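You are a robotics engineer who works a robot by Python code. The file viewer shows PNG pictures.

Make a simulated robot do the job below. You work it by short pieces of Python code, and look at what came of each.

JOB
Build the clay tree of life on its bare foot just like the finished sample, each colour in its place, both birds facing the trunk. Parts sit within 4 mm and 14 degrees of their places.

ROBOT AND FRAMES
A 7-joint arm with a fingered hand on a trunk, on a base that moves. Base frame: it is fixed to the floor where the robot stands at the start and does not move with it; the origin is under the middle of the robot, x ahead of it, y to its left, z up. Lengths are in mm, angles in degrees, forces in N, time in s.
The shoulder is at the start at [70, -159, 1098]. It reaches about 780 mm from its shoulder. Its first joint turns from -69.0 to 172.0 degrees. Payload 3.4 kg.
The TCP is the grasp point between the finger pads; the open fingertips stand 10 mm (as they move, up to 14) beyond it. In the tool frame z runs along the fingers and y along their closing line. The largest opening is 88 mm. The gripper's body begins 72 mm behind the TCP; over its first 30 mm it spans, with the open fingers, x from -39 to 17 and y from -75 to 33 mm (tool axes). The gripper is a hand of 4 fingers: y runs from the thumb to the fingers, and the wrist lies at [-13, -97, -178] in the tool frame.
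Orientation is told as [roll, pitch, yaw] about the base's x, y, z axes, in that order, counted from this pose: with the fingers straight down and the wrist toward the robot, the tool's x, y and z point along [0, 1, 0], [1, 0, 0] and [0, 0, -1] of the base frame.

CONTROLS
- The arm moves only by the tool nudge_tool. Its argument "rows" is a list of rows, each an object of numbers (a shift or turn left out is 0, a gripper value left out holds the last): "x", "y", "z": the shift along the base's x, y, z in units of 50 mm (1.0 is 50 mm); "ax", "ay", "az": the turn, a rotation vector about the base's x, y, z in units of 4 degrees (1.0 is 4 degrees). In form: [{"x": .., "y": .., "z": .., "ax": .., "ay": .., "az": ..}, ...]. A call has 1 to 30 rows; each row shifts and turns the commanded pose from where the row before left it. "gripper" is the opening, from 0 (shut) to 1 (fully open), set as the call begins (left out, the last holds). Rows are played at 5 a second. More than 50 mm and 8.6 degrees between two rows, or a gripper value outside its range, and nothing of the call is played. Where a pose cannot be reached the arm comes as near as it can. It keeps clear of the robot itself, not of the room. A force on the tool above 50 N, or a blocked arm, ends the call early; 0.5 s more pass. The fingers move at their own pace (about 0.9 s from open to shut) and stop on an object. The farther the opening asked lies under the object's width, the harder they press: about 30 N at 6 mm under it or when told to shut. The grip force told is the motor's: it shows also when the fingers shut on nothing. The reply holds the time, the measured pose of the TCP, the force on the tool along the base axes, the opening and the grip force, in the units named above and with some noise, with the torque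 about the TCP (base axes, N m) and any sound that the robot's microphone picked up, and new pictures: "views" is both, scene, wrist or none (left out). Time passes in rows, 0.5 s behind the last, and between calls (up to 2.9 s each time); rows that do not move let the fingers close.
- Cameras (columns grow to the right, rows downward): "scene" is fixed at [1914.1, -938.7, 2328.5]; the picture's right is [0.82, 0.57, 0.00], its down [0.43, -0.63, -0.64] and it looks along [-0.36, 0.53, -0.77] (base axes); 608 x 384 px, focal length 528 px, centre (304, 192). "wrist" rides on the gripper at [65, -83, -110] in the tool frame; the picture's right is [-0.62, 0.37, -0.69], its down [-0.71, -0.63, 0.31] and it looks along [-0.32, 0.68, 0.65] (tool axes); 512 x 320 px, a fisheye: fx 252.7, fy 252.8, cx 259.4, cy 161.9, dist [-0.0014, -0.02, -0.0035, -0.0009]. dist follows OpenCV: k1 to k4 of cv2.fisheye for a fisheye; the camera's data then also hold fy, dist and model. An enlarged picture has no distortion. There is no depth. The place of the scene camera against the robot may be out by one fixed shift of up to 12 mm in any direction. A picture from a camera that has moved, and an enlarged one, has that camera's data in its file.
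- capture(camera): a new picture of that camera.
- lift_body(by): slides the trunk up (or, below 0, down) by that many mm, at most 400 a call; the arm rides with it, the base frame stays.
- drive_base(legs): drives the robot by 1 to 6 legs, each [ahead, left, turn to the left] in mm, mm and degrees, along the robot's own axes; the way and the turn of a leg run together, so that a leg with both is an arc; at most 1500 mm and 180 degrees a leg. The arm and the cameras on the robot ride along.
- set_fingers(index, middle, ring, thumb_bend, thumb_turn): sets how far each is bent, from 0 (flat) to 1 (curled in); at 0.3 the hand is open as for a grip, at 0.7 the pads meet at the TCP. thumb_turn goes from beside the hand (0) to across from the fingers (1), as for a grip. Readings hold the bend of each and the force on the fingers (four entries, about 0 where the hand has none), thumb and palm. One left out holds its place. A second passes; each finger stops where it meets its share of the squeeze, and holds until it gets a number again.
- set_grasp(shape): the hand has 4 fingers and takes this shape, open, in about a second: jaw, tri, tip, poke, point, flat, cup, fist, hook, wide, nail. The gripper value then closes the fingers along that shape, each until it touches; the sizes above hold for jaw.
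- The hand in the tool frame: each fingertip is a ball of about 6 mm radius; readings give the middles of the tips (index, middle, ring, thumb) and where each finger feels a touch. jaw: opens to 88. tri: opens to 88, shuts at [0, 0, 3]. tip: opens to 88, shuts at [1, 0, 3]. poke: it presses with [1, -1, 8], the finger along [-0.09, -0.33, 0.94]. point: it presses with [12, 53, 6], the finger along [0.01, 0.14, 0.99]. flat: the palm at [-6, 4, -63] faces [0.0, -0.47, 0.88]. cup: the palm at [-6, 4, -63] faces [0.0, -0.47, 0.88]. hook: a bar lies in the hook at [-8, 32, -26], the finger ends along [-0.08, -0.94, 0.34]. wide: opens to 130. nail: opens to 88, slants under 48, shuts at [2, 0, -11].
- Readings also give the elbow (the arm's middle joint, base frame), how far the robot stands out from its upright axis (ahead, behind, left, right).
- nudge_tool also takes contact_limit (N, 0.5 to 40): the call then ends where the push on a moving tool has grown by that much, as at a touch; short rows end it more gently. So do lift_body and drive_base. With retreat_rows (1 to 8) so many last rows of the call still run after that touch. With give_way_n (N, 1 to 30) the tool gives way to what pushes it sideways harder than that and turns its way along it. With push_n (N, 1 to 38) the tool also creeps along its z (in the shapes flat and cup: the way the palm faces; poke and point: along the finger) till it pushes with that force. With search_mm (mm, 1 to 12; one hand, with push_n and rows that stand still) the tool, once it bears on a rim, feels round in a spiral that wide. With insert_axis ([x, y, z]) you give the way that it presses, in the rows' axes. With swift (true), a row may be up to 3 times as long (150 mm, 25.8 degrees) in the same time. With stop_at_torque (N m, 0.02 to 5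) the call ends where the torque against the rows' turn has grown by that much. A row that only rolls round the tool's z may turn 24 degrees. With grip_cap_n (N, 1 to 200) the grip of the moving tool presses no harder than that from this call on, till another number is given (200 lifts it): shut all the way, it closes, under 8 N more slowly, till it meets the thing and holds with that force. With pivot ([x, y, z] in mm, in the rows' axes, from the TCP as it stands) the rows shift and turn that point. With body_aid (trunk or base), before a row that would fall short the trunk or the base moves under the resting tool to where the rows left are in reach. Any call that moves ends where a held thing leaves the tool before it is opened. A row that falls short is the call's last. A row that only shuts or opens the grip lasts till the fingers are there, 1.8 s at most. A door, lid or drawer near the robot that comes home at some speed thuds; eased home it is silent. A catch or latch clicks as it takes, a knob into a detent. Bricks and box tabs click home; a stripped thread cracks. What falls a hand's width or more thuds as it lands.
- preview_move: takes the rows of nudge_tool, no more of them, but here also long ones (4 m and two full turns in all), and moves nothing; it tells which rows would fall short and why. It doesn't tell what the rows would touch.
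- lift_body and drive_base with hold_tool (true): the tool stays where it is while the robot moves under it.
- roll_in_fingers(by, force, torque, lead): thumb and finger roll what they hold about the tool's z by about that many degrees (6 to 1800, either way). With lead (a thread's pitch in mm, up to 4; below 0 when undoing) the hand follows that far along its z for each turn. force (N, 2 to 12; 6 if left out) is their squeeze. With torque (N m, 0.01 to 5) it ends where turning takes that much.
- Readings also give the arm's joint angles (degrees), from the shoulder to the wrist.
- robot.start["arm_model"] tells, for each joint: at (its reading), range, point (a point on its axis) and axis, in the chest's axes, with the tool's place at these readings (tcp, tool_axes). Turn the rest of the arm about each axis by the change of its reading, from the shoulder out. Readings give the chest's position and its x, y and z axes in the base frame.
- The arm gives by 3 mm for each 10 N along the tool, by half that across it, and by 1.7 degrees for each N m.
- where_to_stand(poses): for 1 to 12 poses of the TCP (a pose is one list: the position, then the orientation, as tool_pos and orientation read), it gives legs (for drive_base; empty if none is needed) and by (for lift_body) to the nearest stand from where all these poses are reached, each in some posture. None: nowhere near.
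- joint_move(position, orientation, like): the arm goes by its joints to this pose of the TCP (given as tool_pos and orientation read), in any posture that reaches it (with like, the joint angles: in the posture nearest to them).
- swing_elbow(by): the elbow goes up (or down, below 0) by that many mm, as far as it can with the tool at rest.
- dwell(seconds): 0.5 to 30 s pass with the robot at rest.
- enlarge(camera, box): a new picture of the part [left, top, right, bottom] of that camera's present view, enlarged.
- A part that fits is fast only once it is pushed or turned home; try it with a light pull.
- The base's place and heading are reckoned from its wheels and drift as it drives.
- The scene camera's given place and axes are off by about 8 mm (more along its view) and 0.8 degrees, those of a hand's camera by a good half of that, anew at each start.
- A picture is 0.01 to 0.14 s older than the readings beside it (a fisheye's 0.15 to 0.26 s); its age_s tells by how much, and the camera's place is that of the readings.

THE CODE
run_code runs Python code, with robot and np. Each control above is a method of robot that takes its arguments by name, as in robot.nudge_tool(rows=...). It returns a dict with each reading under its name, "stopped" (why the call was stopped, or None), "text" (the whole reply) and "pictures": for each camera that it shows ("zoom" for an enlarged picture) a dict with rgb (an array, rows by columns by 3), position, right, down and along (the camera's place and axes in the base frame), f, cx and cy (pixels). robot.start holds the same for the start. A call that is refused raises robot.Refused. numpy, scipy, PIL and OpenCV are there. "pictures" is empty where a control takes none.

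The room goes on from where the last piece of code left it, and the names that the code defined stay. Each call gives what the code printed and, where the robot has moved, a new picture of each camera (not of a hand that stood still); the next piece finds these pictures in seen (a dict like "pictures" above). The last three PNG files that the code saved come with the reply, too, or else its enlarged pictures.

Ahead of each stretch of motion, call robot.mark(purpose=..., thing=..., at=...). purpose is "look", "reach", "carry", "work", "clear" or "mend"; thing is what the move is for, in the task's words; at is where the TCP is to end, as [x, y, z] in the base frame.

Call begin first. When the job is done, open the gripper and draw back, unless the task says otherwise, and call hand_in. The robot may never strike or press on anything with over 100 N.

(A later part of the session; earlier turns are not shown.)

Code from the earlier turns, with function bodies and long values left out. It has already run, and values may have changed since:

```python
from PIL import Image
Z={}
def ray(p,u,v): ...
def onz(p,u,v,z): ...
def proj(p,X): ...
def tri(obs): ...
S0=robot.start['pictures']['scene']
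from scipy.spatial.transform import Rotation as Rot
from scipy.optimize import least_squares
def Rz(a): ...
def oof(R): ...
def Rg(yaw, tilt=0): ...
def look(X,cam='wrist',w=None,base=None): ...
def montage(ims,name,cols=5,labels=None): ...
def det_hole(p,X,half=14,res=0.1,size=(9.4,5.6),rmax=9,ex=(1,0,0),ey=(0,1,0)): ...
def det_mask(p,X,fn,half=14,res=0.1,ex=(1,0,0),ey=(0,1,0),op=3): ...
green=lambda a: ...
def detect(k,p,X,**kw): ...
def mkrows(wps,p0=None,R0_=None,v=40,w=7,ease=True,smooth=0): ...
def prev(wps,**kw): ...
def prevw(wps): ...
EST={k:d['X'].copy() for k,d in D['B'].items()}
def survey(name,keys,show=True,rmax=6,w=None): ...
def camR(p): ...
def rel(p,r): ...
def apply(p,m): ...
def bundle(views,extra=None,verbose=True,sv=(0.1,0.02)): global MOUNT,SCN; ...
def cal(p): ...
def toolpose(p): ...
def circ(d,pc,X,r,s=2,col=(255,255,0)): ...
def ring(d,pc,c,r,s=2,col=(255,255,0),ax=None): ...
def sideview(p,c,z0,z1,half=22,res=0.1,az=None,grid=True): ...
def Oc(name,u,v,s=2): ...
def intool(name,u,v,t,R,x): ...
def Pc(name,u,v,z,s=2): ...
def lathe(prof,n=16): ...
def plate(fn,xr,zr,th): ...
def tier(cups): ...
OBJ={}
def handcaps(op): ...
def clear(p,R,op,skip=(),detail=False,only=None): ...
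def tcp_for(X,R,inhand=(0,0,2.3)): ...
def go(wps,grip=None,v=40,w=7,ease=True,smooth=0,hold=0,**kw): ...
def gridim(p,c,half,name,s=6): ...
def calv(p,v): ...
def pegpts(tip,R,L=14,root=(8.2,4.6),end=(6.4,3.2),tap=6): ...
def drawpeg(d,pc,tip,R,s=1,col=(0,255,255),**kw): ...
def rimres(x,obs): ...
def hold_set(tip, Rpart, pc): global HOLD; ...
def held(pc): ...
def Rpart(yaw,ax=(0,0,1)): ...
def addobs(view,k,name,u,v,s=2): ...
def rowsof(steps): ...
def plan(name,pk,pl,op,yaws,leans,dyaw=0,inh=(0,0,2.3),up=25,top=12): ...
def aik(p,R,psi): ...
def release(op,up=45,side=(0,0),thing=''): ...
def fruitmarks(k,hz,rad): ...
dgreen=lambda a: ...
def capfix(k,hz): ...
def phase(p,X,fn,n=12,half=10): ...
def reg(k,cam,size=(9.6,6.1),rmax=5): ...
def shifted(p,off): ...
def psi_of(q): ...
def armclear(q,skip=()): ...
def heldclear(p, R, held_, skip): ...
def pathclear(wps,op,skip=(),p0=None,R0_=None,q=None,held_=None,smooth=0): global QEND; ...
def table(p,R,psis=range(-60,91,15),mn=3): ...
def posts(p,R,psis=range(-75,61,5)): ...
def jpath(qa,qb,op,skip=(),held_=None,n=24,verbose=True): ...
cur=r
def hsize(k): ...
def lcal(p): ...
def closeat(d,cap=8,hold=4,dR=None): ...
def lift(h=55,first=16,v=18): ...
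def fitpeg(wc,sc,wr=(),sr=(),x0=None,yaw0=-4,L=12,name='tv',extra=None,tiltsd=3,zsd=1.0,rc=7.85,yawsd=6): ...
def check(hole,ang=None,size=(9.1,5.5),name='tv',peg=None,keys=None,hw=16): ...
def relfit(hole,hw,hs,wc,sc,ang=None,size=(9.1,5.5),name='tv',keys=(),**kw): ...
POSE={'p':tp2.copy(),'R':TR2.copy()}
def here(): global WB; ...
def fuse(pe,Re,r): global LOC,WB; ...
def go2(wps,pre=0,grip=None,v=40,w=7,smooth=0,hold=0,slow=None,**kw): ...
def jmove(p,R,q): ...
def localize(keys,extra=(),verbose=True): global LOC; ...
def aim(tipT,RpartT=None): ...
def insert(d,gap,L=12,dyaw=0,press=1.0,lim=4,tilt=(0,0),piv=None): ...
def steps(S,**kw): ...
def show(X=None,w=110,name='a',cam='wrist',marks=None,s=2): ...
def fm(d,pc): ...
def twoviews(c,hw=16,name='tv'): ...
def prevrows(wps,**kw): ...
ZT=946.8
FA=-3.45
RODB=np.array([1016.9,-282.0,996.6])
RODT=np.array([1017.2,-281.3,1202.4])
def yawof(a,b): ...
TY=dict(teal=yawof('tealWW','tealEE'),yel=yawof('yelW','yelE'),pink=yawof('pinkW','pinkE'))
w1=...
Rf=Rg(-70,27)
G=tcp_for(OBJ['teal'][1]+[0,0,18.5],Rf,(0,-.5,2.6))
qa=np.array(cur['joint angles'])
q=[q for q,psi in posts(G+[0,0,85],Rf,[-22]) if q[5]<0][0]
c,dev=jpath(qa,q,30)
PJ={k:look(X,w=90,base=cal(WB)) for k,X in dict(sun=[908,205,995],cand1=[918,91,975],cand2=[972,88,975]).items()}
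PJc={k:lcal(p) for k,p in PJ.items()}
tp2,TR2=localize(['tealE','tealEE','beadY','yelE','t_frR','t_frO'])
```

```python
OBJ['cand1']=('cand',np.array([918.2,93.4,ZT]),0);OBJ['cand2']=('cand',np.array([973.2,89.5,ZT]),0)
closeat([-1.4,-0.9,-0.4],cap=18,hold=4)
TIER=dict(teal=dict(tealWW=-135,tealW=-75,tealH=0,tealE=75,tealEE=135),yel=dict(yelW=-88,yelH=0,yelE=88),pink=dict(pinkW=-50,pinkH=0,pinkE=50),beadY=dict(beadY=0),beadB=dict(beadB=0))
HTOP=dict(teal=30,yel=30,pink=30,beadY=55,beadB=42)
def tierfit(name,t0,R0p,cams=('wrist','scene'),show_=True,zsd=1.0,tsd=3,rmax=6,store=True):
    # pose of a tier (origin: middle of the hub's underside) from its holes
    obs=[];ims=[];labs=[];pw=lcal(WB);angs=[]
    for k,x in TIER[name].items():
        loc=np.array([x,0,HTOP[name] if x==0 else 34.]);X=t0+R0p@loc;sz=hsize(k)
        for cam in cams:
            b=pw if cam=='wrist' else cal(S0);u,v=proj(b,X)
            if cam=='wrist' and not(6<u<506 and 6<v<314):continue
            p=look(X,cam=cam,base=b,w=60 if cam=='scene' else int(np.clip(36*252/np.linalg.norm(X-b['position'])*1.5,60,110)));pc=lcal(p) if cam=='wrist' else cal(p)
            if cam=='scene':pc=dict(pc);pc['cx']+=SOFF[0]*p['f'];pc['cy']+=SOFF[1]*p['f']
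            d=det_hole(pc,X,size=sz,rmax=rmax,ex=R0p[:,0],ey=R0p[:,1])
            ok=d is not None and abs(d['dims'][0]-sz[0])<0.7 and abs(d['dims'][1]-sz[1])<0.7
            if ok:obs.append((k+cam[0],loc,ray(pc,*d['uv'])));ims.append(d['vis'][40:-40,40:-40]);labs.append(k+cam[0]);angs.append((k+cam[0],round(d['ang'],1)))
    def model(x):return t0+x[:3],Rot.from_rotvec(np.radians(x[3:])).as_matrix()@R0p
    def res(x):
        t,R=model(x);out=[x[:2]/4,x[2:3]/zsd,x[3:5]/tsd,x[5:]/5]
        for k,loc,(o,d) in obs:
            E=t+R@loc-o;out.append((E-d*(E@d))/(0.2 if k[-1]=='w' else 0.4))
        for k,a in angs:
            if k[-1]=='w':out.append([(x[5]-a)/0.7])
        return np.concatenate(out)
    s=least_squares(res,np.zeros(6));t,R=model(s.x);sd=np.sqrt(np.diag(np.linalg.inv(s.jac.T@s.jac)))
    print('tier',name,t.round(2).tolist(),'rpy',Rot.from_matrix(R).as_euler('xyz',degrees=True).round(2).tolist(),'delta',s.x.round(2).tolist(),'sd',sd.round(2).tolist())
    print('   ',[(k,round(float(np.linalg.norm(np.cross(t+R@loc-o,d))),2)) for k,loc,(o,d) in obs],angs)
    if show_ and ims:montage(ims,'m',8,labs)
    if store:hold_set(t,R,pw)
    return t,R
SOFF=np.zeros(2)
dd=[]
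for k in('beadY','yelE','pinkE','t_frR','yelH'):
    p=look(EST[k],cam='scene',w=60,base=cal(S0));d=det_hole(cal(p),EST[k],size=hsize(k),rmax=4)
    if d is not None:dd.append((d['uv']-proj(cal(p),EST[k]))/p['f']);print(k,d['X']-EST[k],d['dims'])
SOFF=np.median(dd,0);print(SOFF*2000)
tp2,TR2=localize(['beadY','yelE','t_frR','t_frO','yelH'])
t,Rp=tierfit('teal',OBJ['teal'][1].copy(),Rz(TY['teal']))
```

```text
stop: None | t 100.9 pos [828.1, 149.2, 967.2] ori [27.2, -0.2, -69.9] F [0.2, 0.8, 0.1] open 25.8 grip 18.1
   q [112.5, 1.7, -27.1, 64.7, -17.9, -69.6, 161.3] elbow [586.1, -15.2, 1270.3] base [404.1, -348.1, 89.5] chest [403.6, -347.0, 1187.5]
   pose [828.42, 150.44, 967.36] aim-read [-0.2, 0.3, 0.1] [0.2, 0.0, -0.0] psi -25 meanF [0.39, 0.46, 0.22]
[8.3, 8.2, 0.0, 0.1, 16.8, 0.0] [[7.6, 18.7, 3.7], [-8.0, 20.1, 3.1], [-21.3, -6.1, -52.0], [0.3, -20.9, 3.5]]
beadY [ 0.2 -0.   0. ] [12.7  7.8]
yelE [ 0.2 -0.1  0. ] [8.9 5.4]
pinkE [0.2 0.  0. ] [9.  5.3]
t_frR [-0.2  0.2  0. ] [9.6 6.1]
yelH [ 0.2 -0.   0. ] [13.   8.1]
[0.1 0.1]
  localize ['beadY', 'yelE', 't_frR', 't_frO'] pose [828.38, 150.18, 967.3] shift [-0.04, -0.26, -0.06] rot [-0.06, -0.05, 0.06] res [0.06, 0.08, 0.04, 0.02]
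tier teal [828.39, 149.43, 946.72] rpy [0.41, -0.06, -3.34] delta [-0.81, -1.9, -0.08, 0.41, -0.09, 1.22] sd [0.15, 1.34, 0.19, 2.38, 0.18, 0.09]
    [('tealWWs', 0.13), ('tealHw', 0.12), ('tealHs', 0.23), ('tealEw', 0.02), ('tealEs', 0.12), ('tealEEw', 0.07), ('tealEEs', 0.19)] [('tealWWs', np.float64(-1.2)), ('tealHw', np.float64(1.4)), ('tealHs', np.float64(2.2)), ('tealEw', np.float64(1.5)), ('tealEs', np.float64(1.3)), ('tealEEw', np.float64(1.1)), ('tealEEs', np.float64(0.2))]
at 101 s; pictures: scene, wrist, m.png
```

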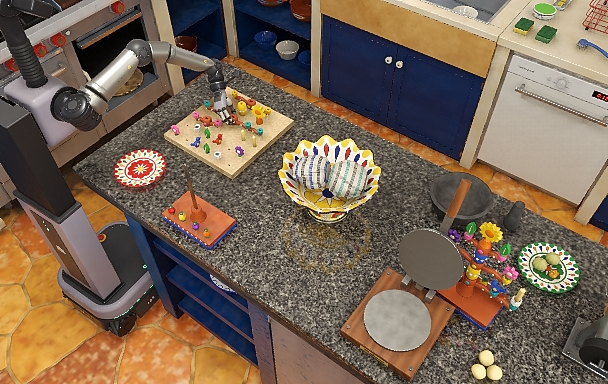

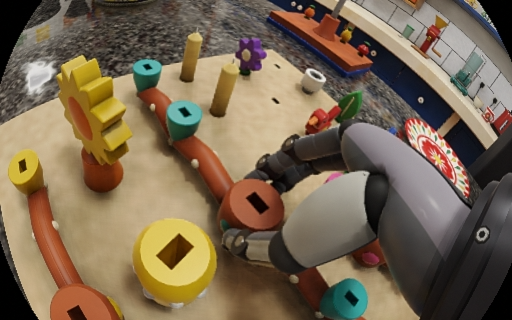

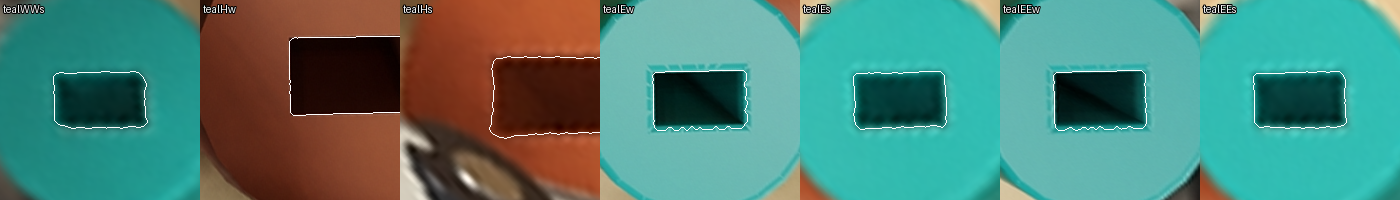

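```python
t,Rp=tierfit('teal',t,Rz(-3.34),show_=False,tsd=0.05,zsd=0.1);REF=(t.copy(),Rp.copy(),lcal(WB))
BOX=[150,90,330,310]
def snap(box): return robot.enlarge(camera='wrist',box=box)['pictures']['zoom']
BOXES=[[155,100,235,190],[200,160,290,260],[265,250,335,320]]
ref=[snap(b) for b in BOXES]
robot.mark(purpose='carry',thing='teal branch tier',at=[1017,-282,1018])
tp,TR=here();r=go2([(tp+[0,0,10],TR),(tp+[0,0,75],TR)],v=20,hold=3);print(r['finger forces'],r['fingertips'],r['torque'])
now=[snap(b) for b in BOXES]
montage([p['rgb'] for p in ref+now],'m3',3)
localize(['beadY','yelE','t_frR','t_frO','yelH','pinkE','pinkW'])
t0,R0p=held(lcal(WB));t,Rp=tierfit('teal',t0,R0p,tsd=1.5)
```

```text
tier teal [828.34, 149.19, 946.73] rpy [0.0, -0.01, -3.35] delta [-0.05, -0.24, 0.01, -0.0, -0.01, -0.01] sd [0.13, 0.16, 0.08, 0.05, 0.04, 0.09]
    [('tealWWs', 0.24), ('tealHw', 0.07), ('tealHs', 0.14), ('tealEw', 0.05), ('tealEs', 0.15), ('tealEEw', 0.04), ('tealEEs', 0.25)] [('tealWWs', np.float64(-0.6)), ('tealHw', np.float64(0.3)), ('tealHs', np.float64(-0.0)), ('tealEw', np.float64(0.1)), ('tealEs', np.float64(0.4)), ('tealEEw', np.float64(-0.2)), ('tealEEs', np.float64(-1.1))]
stop: None | t 102.6 pos [828.5, 148.8, 1042.8] ori [27.2, -0.1, -70.0] F [1.2, -0.1, -2.1] open 25.0 grip 18.2
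   q [122.2, 1.2, -27.4, 66.4, -20.3, -75.7, 157.2] elbow [584.2, -27.5, 1313.6] base [404.1, -348.1, 89.6] chest [403.7, -347.0, 1187.6]
   pose [828.53, 150.27, 1042.56] aim-read [-0.3, -0.2, -0.6] [0.1, -0.0, 0.1] psi -22 meanF [0.34, -0.17, -1.77]
[8.9, 8.8, 0.0, 0.0, 17.6, 0.0] [[6.7, 20.3, 3.2], [-8.6, 21.1, 4.0], [-21.2, -3.5, -54.6], [-0.1, -20.0, 2.5]] [0.0, 0.04, 0.02]
  localize ['beadY', 'yelE', 't_frR', 't_frO', 'pinkW'] pose [827.5, 150.77, 1044.01] shift [-1.03, 0.5, 1.45] rot [-0.07, -0.09, -0.1] res [0.11, 0.11, 0.12, 0.07, 0.19]
tier teal [827.84, 149.23, 1023.01] rpy [-0.1, -0.19, -3.34] delta [0.4, -0.56, -0.43, -0.12, -0.24, 0.03] sd [0.14, 0.8, 0.18, 1.4, 0.13, 0.09]
    [('tealWWs', 0.44), ('tealHw', 0.18), ('tealHs', 0.44), ('tealEw', 0.18), ('tealEs', 0.48), ('tealEEw', 0.13), ('tealEEs', 0.49)] [('tealWWs', np.float64(0.1)), ('tealHw', np.float64(-0.1)), ('tealHs', np.float64(-0.9)), ('tealEw', np.float64(0.4)), ('tealEs', np.float64(-0.1)), ('tealEEw', np.float64(0.7)), ('tealEEs', np.float64(-0.2))]
at 103 s; pictures: scene, wrist, m3.png, m.png
```

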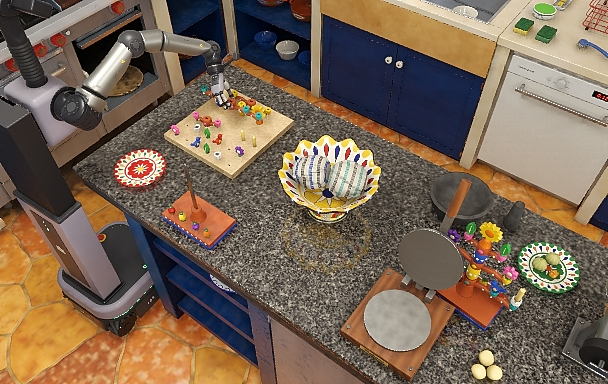

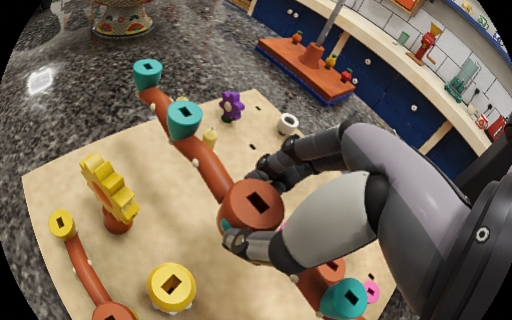

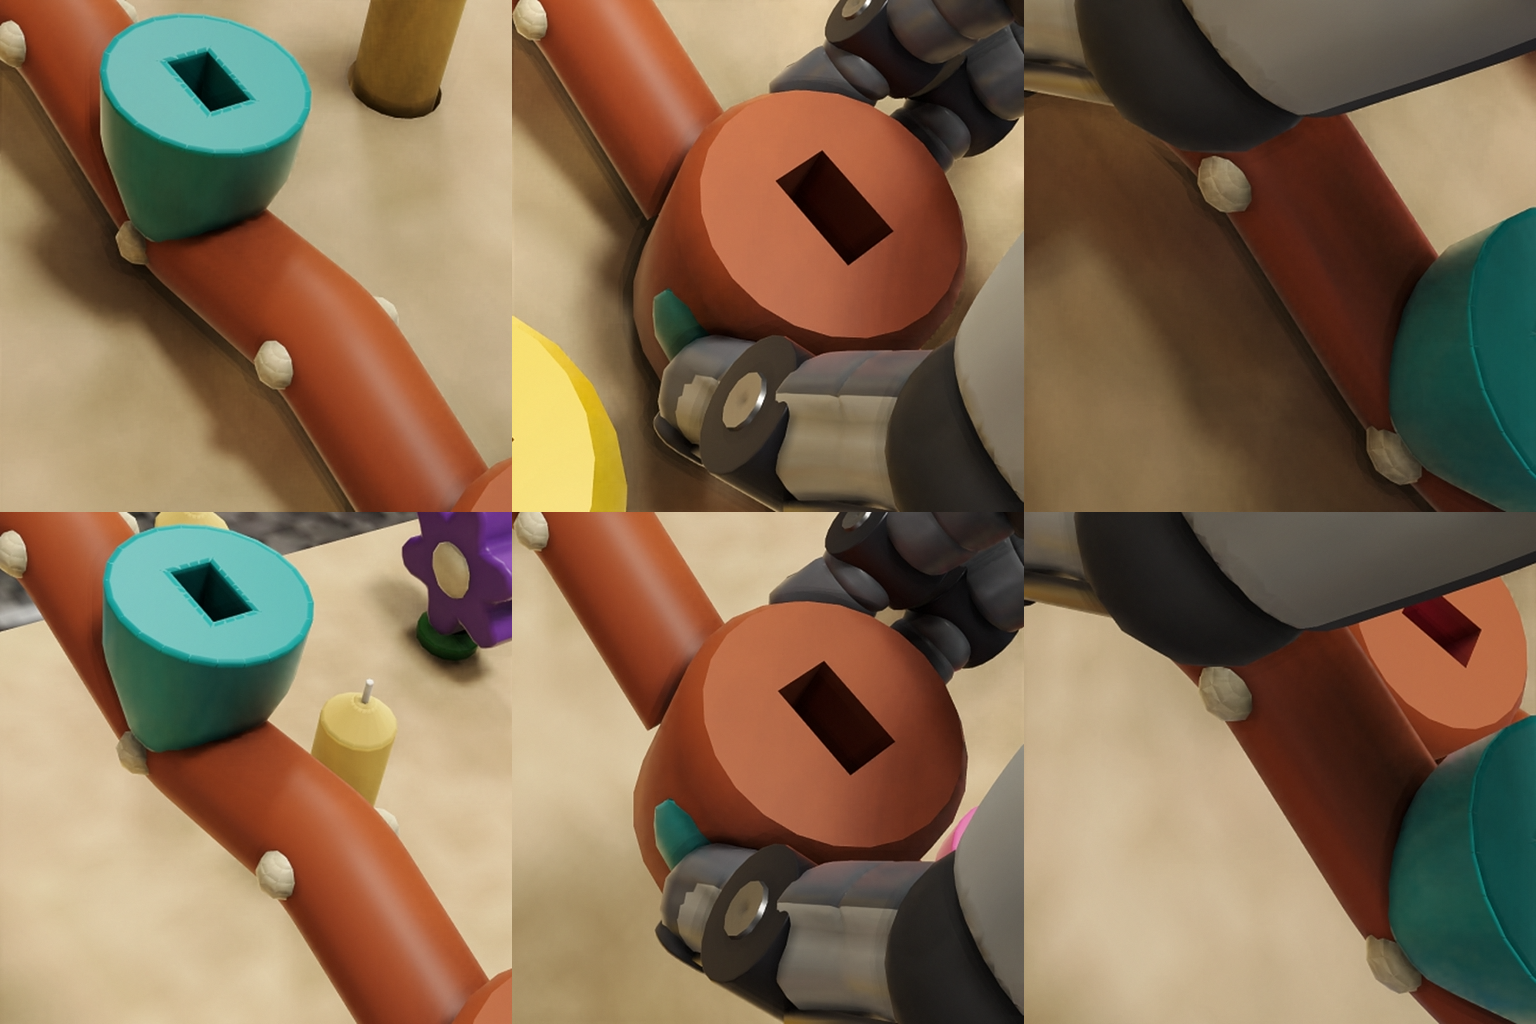

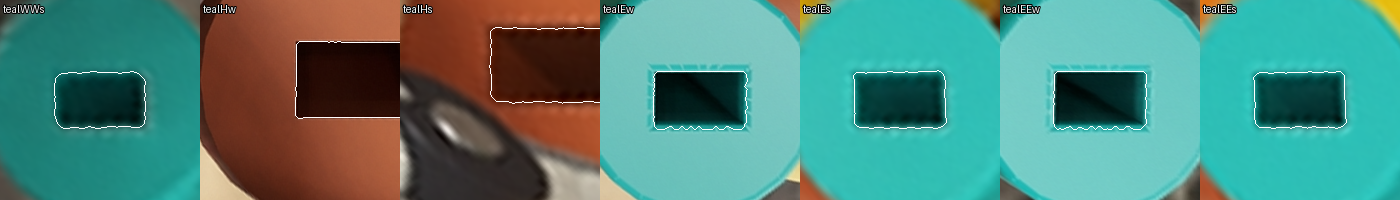

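```python
def heldspec(sh):
    tp,TR=here();t,Rp=held(lcal(WB));return (sh,TR.T@(t-tp),TR.T@Rp)
T,R=aim(RODT+[0,0,40],Rz(FA));print(T,oof(R))
w=[(np.array([850,80,1110.]),R),(np.array([930,-90,1240.]),R),(np.array([990,-215,1270.]),R),(T,R)]
pathclear(w,30,['teal'],held_=heldspec('teal'))
if prevrows(w,v=36,smooth=1):
    r=go2(w,v=36,smooth=1,hold=3)
    t0,R0p=held(lcal(WB))
    twoviews(RODT+[0,0,3],hw=16);show(w=200)
```

```text
[1016.9 -279.8 1263.4] [ 27.1   0.2 -70. ]
hand [(48.9, 'foot', [1012.0, -267.0, 1265.0]), (49.7, 'foot', [1017.0, -280.0, 1263.0])] 
arm (169, 'beadB', [831.0, 141.0, 1053.0]) margin (0, np.float64(0.0)) maxerr 0.0 end q [170.   3. -86. 100. -28. -46. 100.] psi -12
held [(39.4, 'foot', [1017.0, -280.0, 1263.0]), (39.7, 'foot', [1012.0, -267.0, 1265.0])]
17 rows: every row is in reach
stop: None | t 107.2 pos [1018.2, -283.2, 1260.0] ori [26.8, 0.0, -70.3] F [0.2, -0.2, -1.4] open 25.2 grip 18.1
   q [157.3, 3.5, -95.4, 100.6, -6.4, -42.1, 83.9] elbow [609.6, -179.9, 1443.2] base [404.1, -348.1, 89.5] chest [404.9, -348.9, 1187.6]
   pose [1017.4, -280.7, 1262.19] aim-read [-1.0, 2.0, 2.7] [0.3, -0.2, 0.3] psi -28 meanF [0.37, -0.27, -1.81]
right panel starts at 742
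at 107 s; pictures: scene, wrist, tv.png, a.png
```

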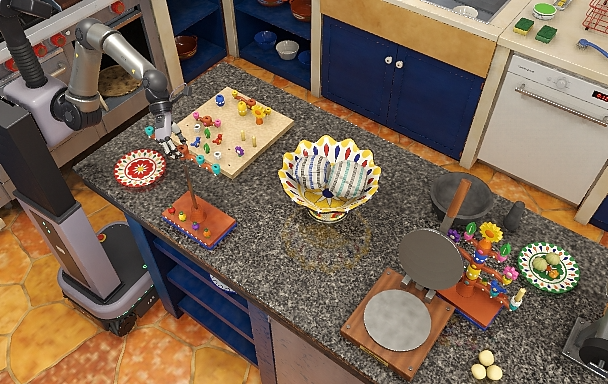

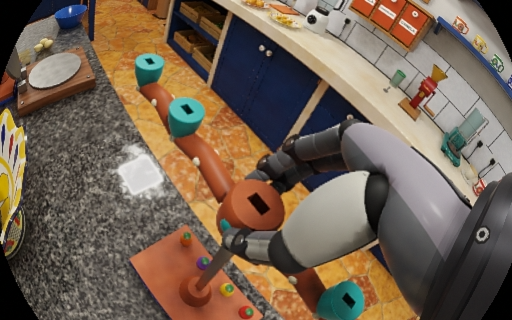

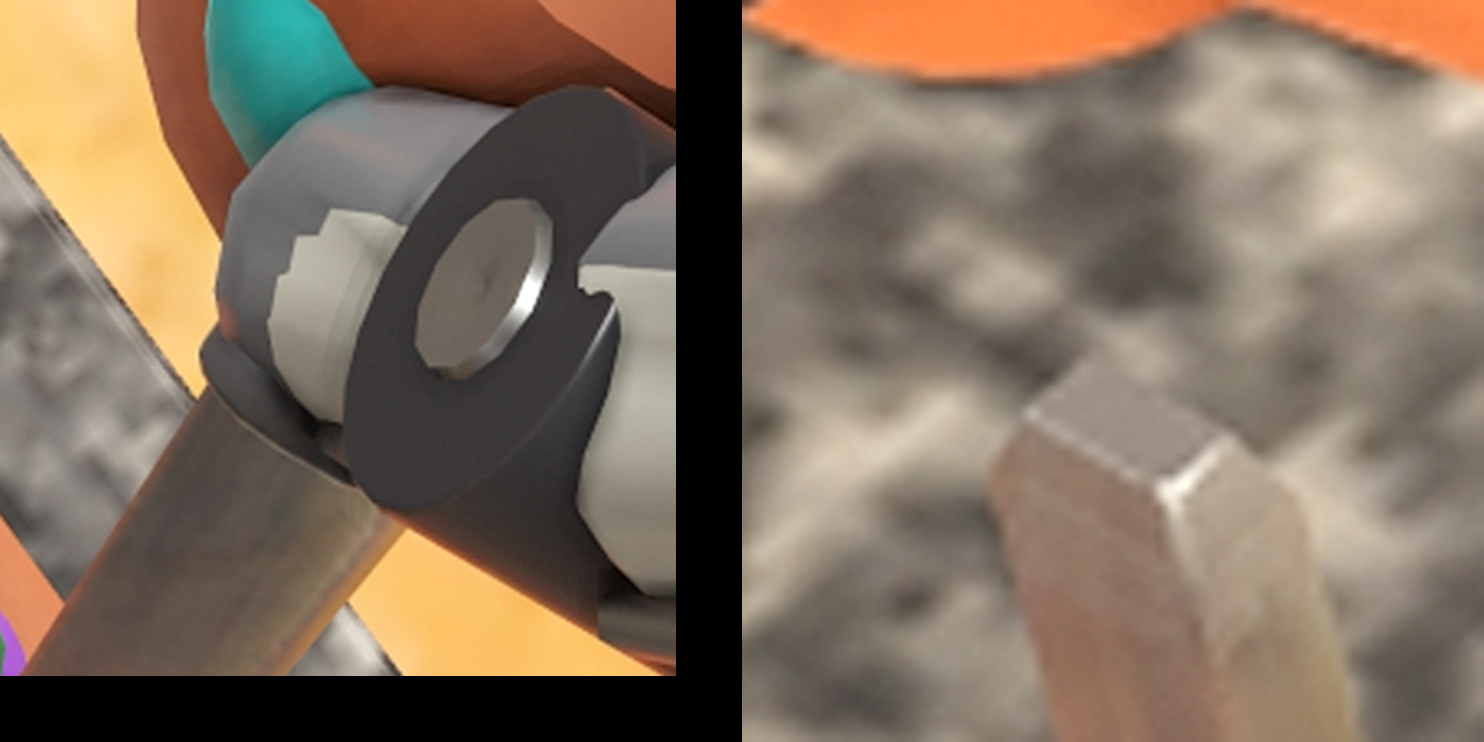

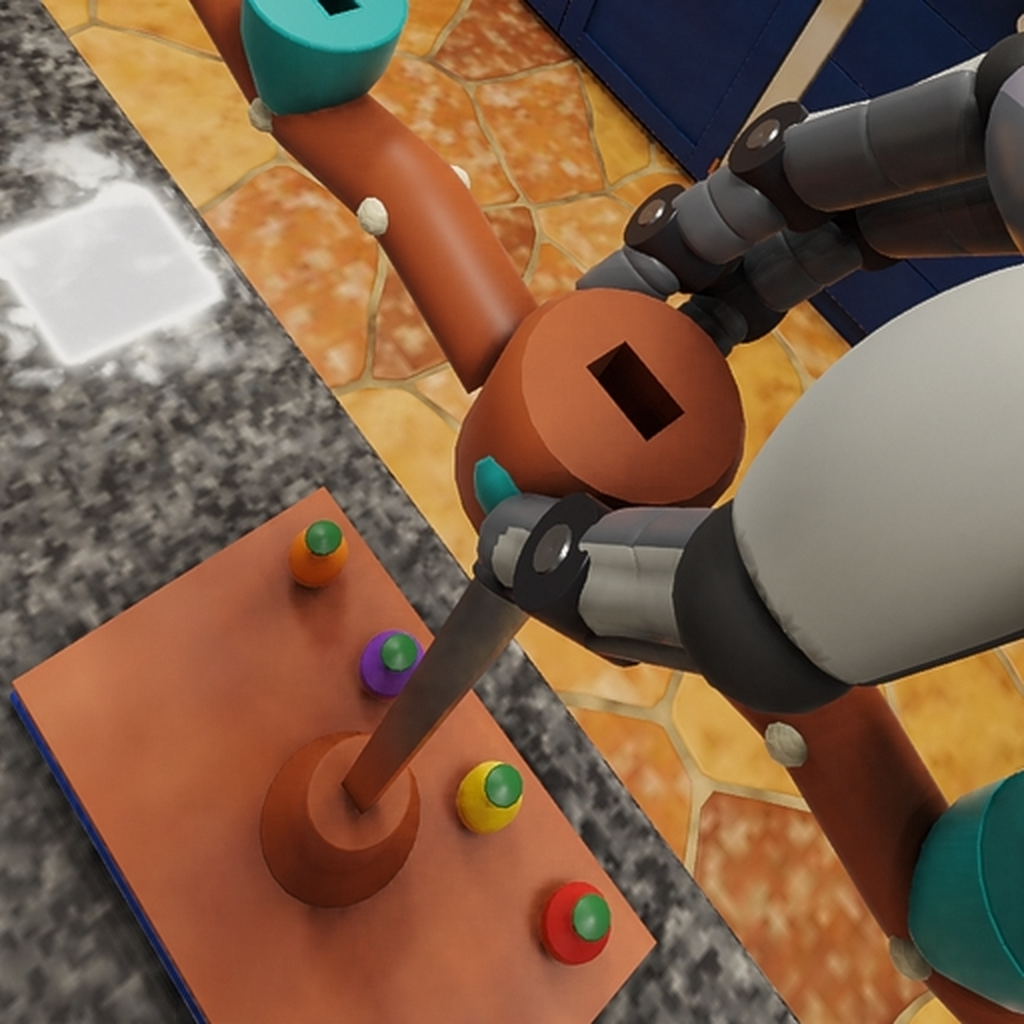

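```python
def scene_holes(name,t0,R0p,rmax=6):
    obs=[]
    for k,x in TIER[name].items():
        loc=np.array([x,0,HTOP[name] if x==0 else 34.]);X=t0+R0p@loc;sz=hsize(k)
        p=look(X,cam='scene',base=cal(S0),w=60);pc=cal(p);d=det_hole(pc,X,size=sz,rmax=rmax,ex=R0p[:,0],ey=R0p[:,1])
        if d is not None and abs(d['dims'][0]-sz[0])<0.7 and abs(d['dims'][1]-sz[1])<0.7:obs.append((k,loc,ray(pc,*d['uv'])))
    return obs
def locheld(sobs,edges=(),pts=(),rodtop=None,psd=1.5):
    # correct the hand's pose: sobs = (label, point on held part, scene ray); edges = (picture, uv) on the rod's outline; pts = (picture, uv, X)
    global LOC
    here();tp,TR=toolpose(WB);b=cal(WB);top=RODT if rodtop is None else rodtop;ax=top-RODB;ax/=np.linalg.norm(ax)
    cor=np.array([Rz(FA)@[sx*5.8,sy*3.25,0] for sx in(-1,1) for sy in(-1,1)])
    E=[camR(b).T@ray(cal(p),*uv)[1] for p,uv in edges];Pp=[(camR(b).T@ray(cal(p),*uv)[1],X) for p,uv,X in pts]
    def tcp(c): dR=camR(c)@camR(b).T;return c['position']+dR@(tp-b['position']),dR@TR
    def res(x):
        c=apply(b,x);R=camR(c);t,Rp=held(c);out=[(tcp(c)[0]-POSE['p'])/psd,x[3:]/0.15]
        for k,loc,(o,d) in sobs: e=t+Rp@loc-o;out.append((e-d*(e@d))/0.35)
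        for a in E:
            n=np.cross(R@a,ax);n/=np.linalg.norm(n);s=(c['position']-top)@n;out.append([(abs(s)-np.abs(cor@n).max())/0.25])
        for a,X in Pp: d=R@a;e=X-c['position'];out.append((e-d*(e@d))/0.6)
        return np.concatenate(out)
    s=least_squares(res,LOC);LOC=s.x;tp2,TR2=tcp(apply(b,s.x));sd=np.sqrt(np.diag(np.linalg.inv(s.jac.T@s.jac)))
    print('  locheld',[o[0] for o in sobs],'shift',(tp2-POSE['p']).round(2).tolist(),'rot',s.x[3:].round(2).tolist(),'sd',sd[:3].round(2).tolist(),'res',s.fun[6:].round(1).tolist())
    POSE['p']=tp2;POSE['R']=TR2;here();t,Rp=held(lcal(WB));print('  part',t.round(2).tolist(),Rot.from_matrix(Rp).as_euler('xyz',degrees=True).round(2).tolist(),'rodtop-part',(top-t).round(2).tolist());return t,Rp
ox=Z['tv_x'];rt=np.mean([onz(cal(Z['tvs']),u-ox,v,RODT[2]) for u,v in[(1028,413),(1170,497),(1228,438),(1092,358)]],0);print('rod top now',rt)
t,Rp=tierfit('teal',t0,R0p,cams=('wrist',),show_=False,tsd=0.3,zsd=0.2)
so=scene_holes('teal',t,Rp)
CAPS_=[EST['h1']+[0,0,32.6],EST['h2']+[0,0,39.3],EST['h3']+[0,0,29.7],EST['h4']+[0,0,34.8]]
t,Rp=locheld(so,[(Z['tvw'],uv) for uv in[(195,410),(30,665),(405,530),(280,675)]],[(Z['a'],(u/2,v/2),X) for (u,v),X in zip([(590,916),(503,786),(399,652),(323,537)],CAPS_)],rodtop=rt)
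```

```text
rod top now [1017.1 -281.2 1202.4]
tier teal [1017.81, -282.42, 1241.25] rpy [-0.4, -0.68, -4.86] delta [0.25, -0.07, 0.05, -0.08, -0.94, -1.18] sd [0.13, 0.24, 0.16, 0.3, 0.21, 0.17]
    [('tealWw', 0.37), ('tealHw', 0.75), ('tealEw', 0.49)] [('tealWw', np.float64(-3.1)), ('tealHw', np.float64(-2.4)), ('tealEw', np.float64(-1.5))]
  locheld ['tealWW', 'tealE', 'tealEE'] shift [1.24, 2.1, -1.02] rot [0.49, -0.48, -0.32] sd [0.34, 0.59, 0.21] res [-2.5, 4.6, 5.5, 1.6, -0.8, -1.8, 2.9, -2.7, -3.8, -2.3, -1.2, 2.4, 0.7, -2.7, 1.0, 0.1, -2.9, -0.3, 0.2, -2.1, -0.8, -0.0, -4.0, -0.9, -0.7]
  part [1019.18, -280.34, 1240.24] [-0.46, -1.0, -4.18] rodtop-part [-2.06, -0.91, -37.84]
at 107 s; pictures: 652_zoom.png, 653_zoom.png, 654_zoom.png
```

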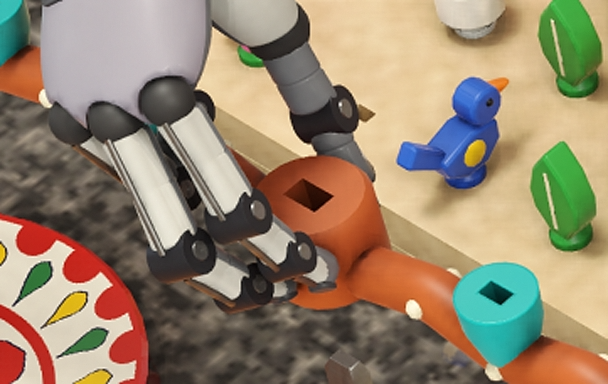

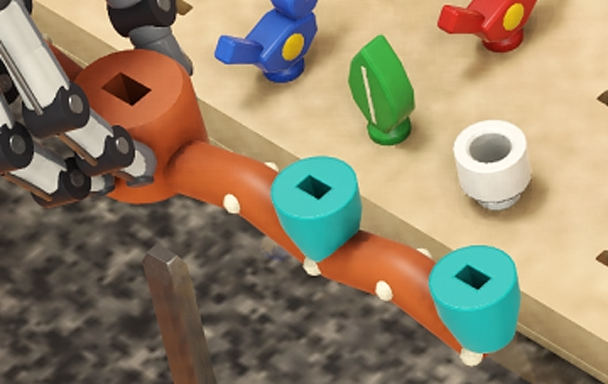

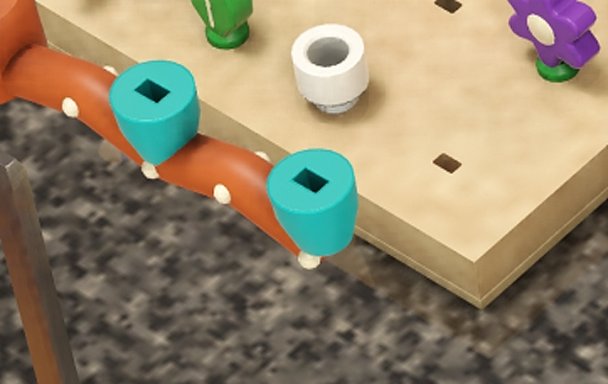

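```python
def wrist_holes(name,t0,R0p,rmax=6):
    obs=[];b=lcal(WB)
    for k,x in TIER[name].items():
        loc=np.array([x,0,HTOP[name] if x==0 else 34.]);X=t0+R0p@loc;sz=hsize(k);u,v=proj(b,X)
        if not(6<u<506 and 6<v<314):continue
        p=look(X,base=b,w=int(np.clip(36*252/np.linalg.norm(X-b['position'])*1.5,60,110)));d=det_hole(lcal(p),X,size=sz,rmax=rmax,ex=R0p[:,0],ey=R0p[:,1])
        if d is not None and abs(d['dims'][0]-sz[0])<0.8 and abs(d['dims'][1]-sz[1])<0.8:
            Rc=camR(b);obs.append((k,loc,Rc.T@ray(lcal(p),*d['uv'])[1]))
            if x==0:
                a=np.radians(d['ang']);e=R0p@[np.cos(a),np.sin(a),0]
                for s_ in(-6,6):obs.append((k+'e',loc+[s_,0,0],Rc.T@ray(lcal(p),*proj(lcal(p),d['X']+s_*e))[1]))
    return obs
def jointfit(wobs,sobs,edges=(),pts=(),rodtop=None,psd=1.5,hsd=(1.0,1.5),marks=(),grip_h=18):
    global LOC,HOLD
    here();tp,TR=toolpose(WB);b=cal(WB);top=RODT if rodtop is None else rodtop;ax=top-RODB;ax/=np.linalg.norm(ax);H0=dict(HOLD)
    cor=np.array([Rz(FA)@[sx*5.8,sy*3.25,0] for sx in(-1,1) for sy in(-1,1)]);g=np.array([0,0,grip_h])
    E=[camR(b).T@ray(cal(p),*uv)[1] for p,uv in edges];Pp=[(camR(b).T@ray(cal(p),*uv)[1],X) for p,uv,X in pts]
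    def tcp(c): dR=camR(c)@camR(b).T;return c['position']+dR@(tp-b['position']),dR@TR
    def hold(x): Q=H0['R']@Rot.from_rotvec(np.radians(x[9:12])).as_matrix();return H0['t']+H0['R']@(x[6:9]+g)-Q@g,Q
    def res(x):
        c=apply(b,x[:6]);R=camR(c);ht,hR=hold(x);t=c['position']+R@ht;Rp=R@hR;out=[(tcp(c)[0]-POSE['p'])/psd,x[3:6]/0.2,x[6:9]/hsd[0],x[9:]/np.array([hsd[1],hsd[1],3])]
        for k,loc,a in list(wobs)+list(marks): e=ht+hR@loc;out.append((e-a*(e@a))/0.15)
        for k,loc,(o,d) in sobs: e=t+Rp@loc-o;out.append((e-d*(e@d))/0.35)
        for a in E:
            n=np.cross(R@a,ax);n/=np.linalg.norm(n);s=(c['position']-top)@n;out.append([(abs(s)-np.abs(cor@n).max())/0.25])
        for a,X in Pp: d=R@a;e=X-c['position'];out.append((e-d*(e@d))/0.7)
        return np.concatenate(out)
    s=least_squares(res,np.r_[LOC,np.zeros(6)]);LOC=s.x[:6];tp2,TR2=tcp(apply(b,LOC));ht,hR=hold(s.x);HOLD=dict(t=ht,R=hR)
    print('  joint',[o[0] for o in wobs],[o[0] for o in sobs],'shift',(tp2-POSE['p']).round(2).tolist(),'rot',s.x[3:6].round(2).tolist(),'in hand',s.x[6:].round(2).tolist(),'\n  res',s.fun[12:].round(1).tolist())
    POSE['p']=tp2;POSE['R']=TR2;here();t,Rp=held(lcal(WB));print('  part',t.round(2).tolist(),Rot.from_matrix(Rp).as_euler('xyz',degrees=True).round(2).tolist(),'rodtop-part',(top-t).round(2).tolist());return t,Rp
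now=[snap(b) for b in BOXES];montage([p['rgb'] for p in ref+now],'m3',3)
wo=wrist_holes('teal',t,Rp);so=scene_holes('teal',t,Rp)
EDG=[(Z['tvw'],uv) for uv in[(195,410),(30,665),(405,530),(280,675)]];PTS=[(Z['a'],(u/2,v/2),X) for (u,v),X in zip([(590,916),(503,786),(399,652),(323,537)],CAPS_)]
t,Rp=jointfit(wo,so,EDG,PTS,rodtop=rt)
```

```text
joint ['tealW', 'tealH', 'tealHe', 'tealHe', 'tealE', 'tealEE'] ['tealWW', 'tealH', 'tealE', 'tealEE'] shift [1.08, -0.4, 0.68] rot [-0.08, 0.07, -0.01] in hand [-0.38, -0.12, -0.41, 0.63, -1.49, 1.0] 
  res [-0.2, 0.3, -0.1, 0.2, -0.0, 0.0, 0.4, -0.2, 0.0, -0.1, 0.0, -0.0, 0.1, 0.2, 0.1, -0.0, -0.2, -0.1, -0.2, 0.1, 0.2, -0.0, -0.2, -0.1, 0.4, 0.1, -0.2, 0.5, 0.3, -0.2, -0.5, -0.5, 0.6, -0.3, -0.1, -0.3, 0.1, -0.5, -0.6, 0.2, 0.2, -0.1, 0.0, -1.4, 0.6, -0.5]
  part [1020.19, -280.64, 1240.51] [0.2, -2.08, -3.92] rodtop-part [-3.07, -0.6, -38.11]
at 107 s; pictures: m3.png
```

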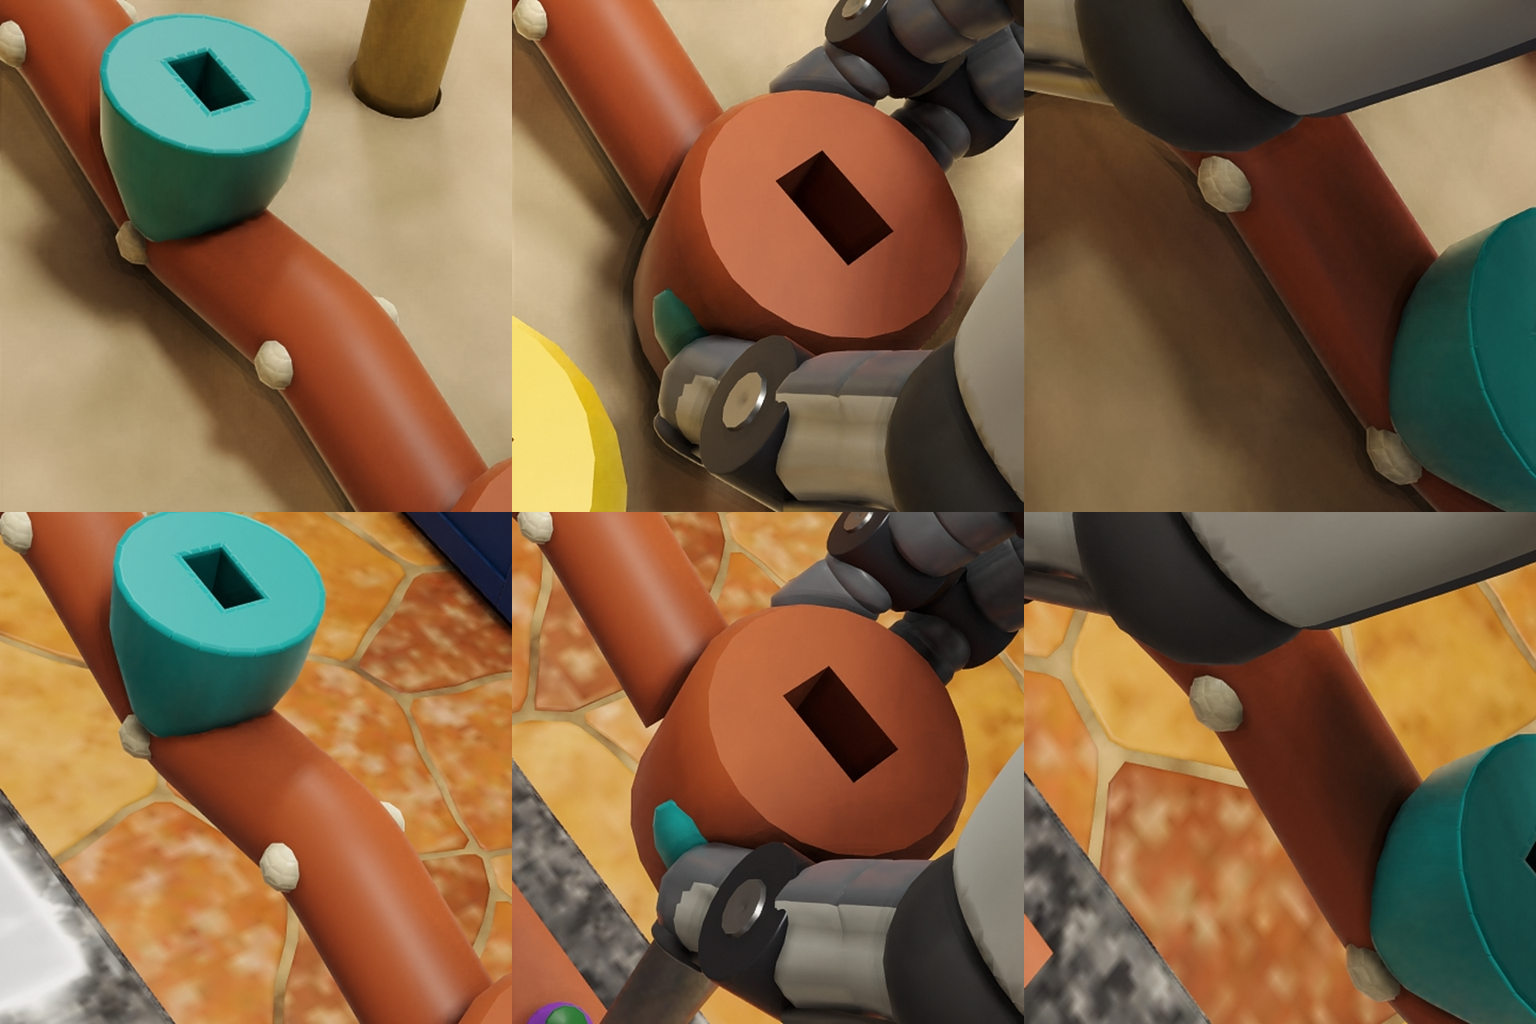

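```python
import inspect
s=robot.capture(camera='scene')['pictures']['scene'];Image.fromarray(s['rgb']).resize((1216,768),Image.LANCZOS).save('s.png')
tp,TR=here();Image.fromarray(WB['rgb']).resize((1024,640),Image.LANCZOS).save('w.png')
T,R=aim(RODT+[0,0,3],Rz(FA));print(T,oof(R),tp,oof(TR))
t,Rp=held(lcal(WB));print(t,Rot.from_matrix(Rp).as_euler('xyz',degrees=True))
p=show(RODT+[0,0,20],w=90,name='a',cam='scene')
```

```text
[1017.5 -279.6 1226.7] [ 24.6   0.6 -69.8] [1019.7 -279.  1261.9] [ 26.6  -0.  -70.3]
[1020.2 -280.6 1240.5] [ 0.2 -2.1 -3.9]
at 107 s; pictures: s.png, w.png, a.png
```

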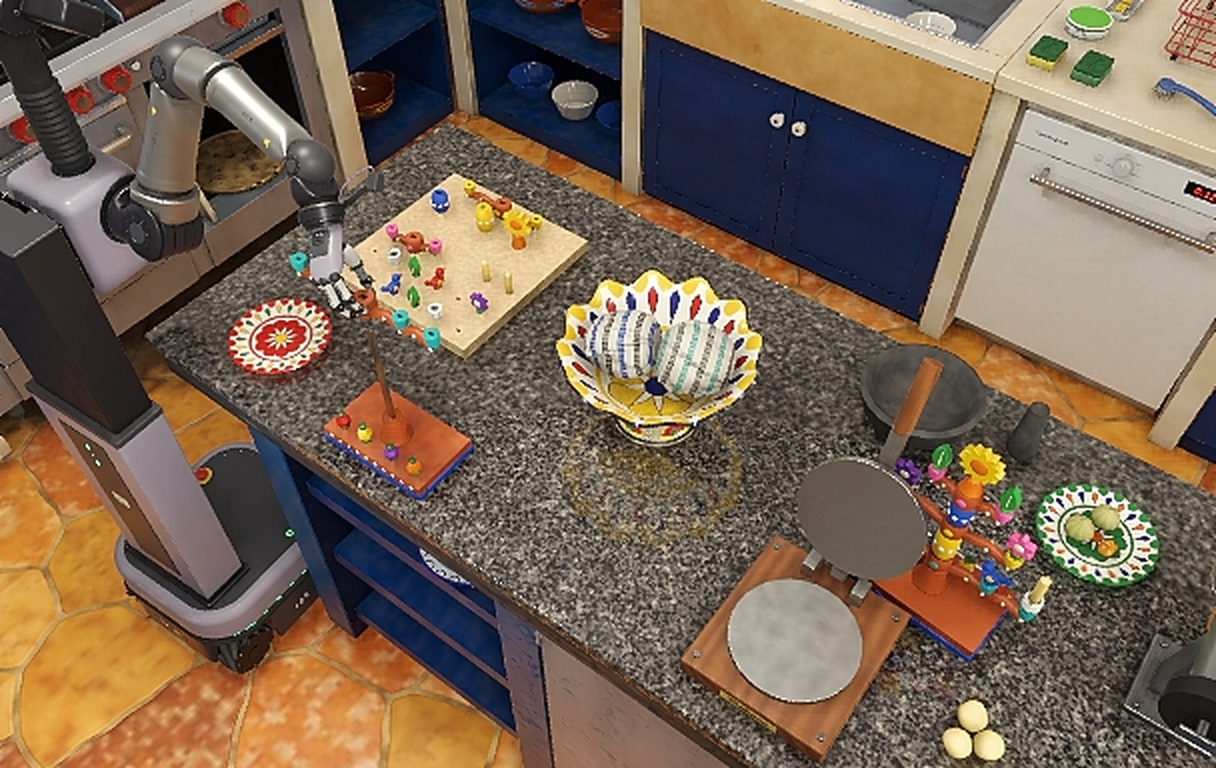

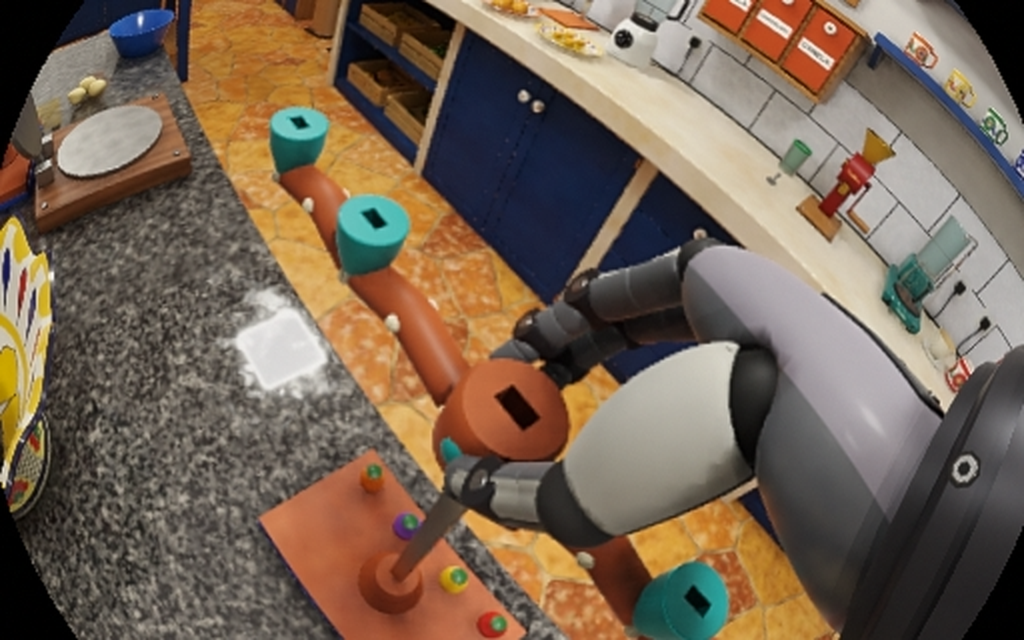

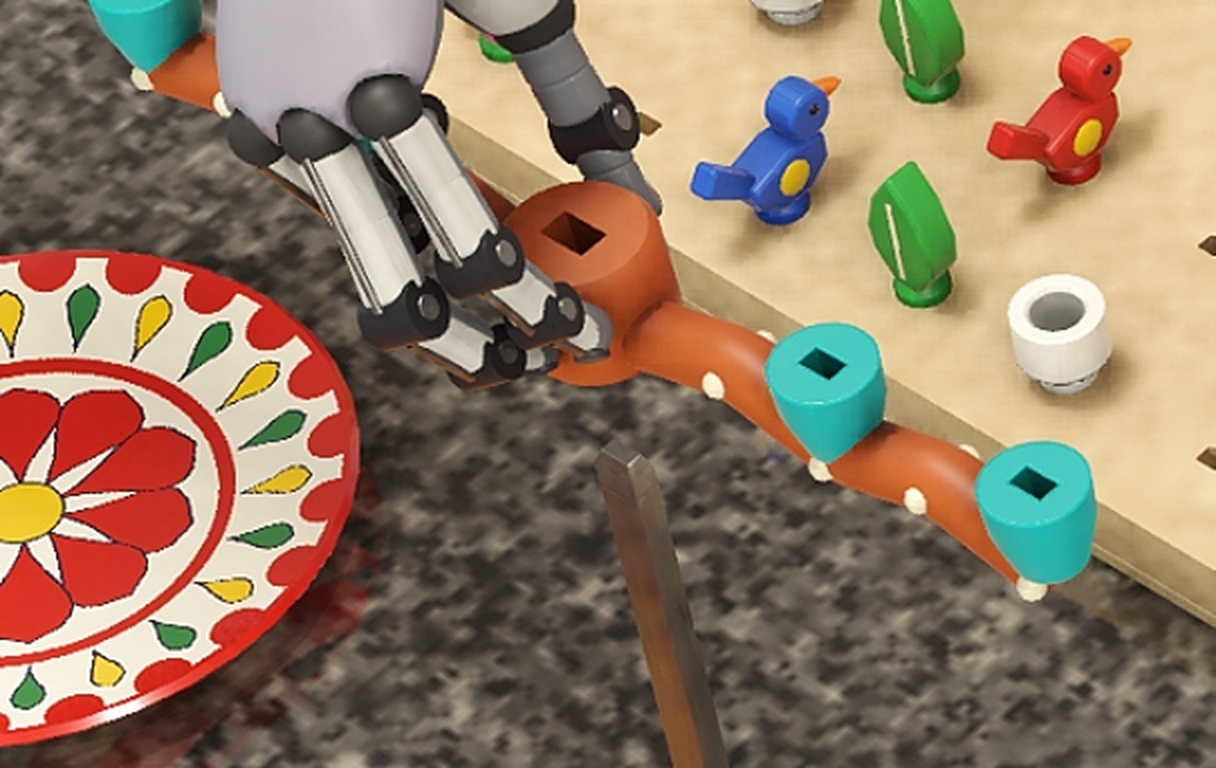

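```python
T,R=aim(RODT+[0,0,4.5],Rz(FA))
Tend=T+(RODB-RODT)+[0,0,-4.5]
robot.mark(purpose='carry',thing='teal tier',at=Tend.round(1).tolist())
r=go2([(T,R)],v=14,hold=3)
t0,R0p=held(lcal(WB));print(t0,Rot.from_matrix(R0p).as_euler('xyz',degrees=True))
wo=wrist_holes('teal',t0,R0p);so=scene_holes('teal',t0,R0p)
print([o[0] for o in wo],[o[0] for o in so])
def mk(d,pc):
    ring(d,pc,t0,18);ring(d,pc,t0+R0p[:,2]*30,15,col=(0,255,255))
    for sx in(-1,1):
        for sy in(-1,1):
            a=(proj(pc,RODT+[0,0,-6]+Rz(FA)@[sx*5.8,sy*3.25,0])+.5)*2-.5;b=(proj(pc,RODT+[0,0,-60]+Rz(FA)@[sx*5.8,sy*3.25,0])+.5)*2-.5;d.line([tuple(a),tuple(b)],fill=(0,255,0))
show(RODT+[0,0,0],w=60,name='a',cam='scene',marks=mk)
show(RODT+[0,0,-15],w=120,name='b',marks=mk)
```

```text
stop: None | t 108.7 pos [1014.4, -280.5, 1226.9] ori [24.8, 1.0, -69.8] F [-0.3, 0.2, -1.1] open 25.0 grip 18.2
   q [156.4, 4.9, -94.0, 104.2, -5.6, -39.0, 84.3] elbow [614.0, -174.7, 1440.9] base [404.1, -348.1, 89.5] chest [404.8, -348.9, 1187.6]
   pose [1016.39, -279.64, 1227.96] aim-read [2.5, 0.0, 0.6] [-0.4, -0.0, -0.0] psi -28 meanF [0.24, 0.07, -1.95]
[1016.1 -281.2 1206.6] [ 0.4  0.1 -3.4]
['tealH', 'tealHe', 'tealHe', 'tealE', 'tealEE'] ['tealWW', 'tealH', 'tealE', 'tealEE']
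at 109 s; pictures: scene, wrist, a.png, b.png
```

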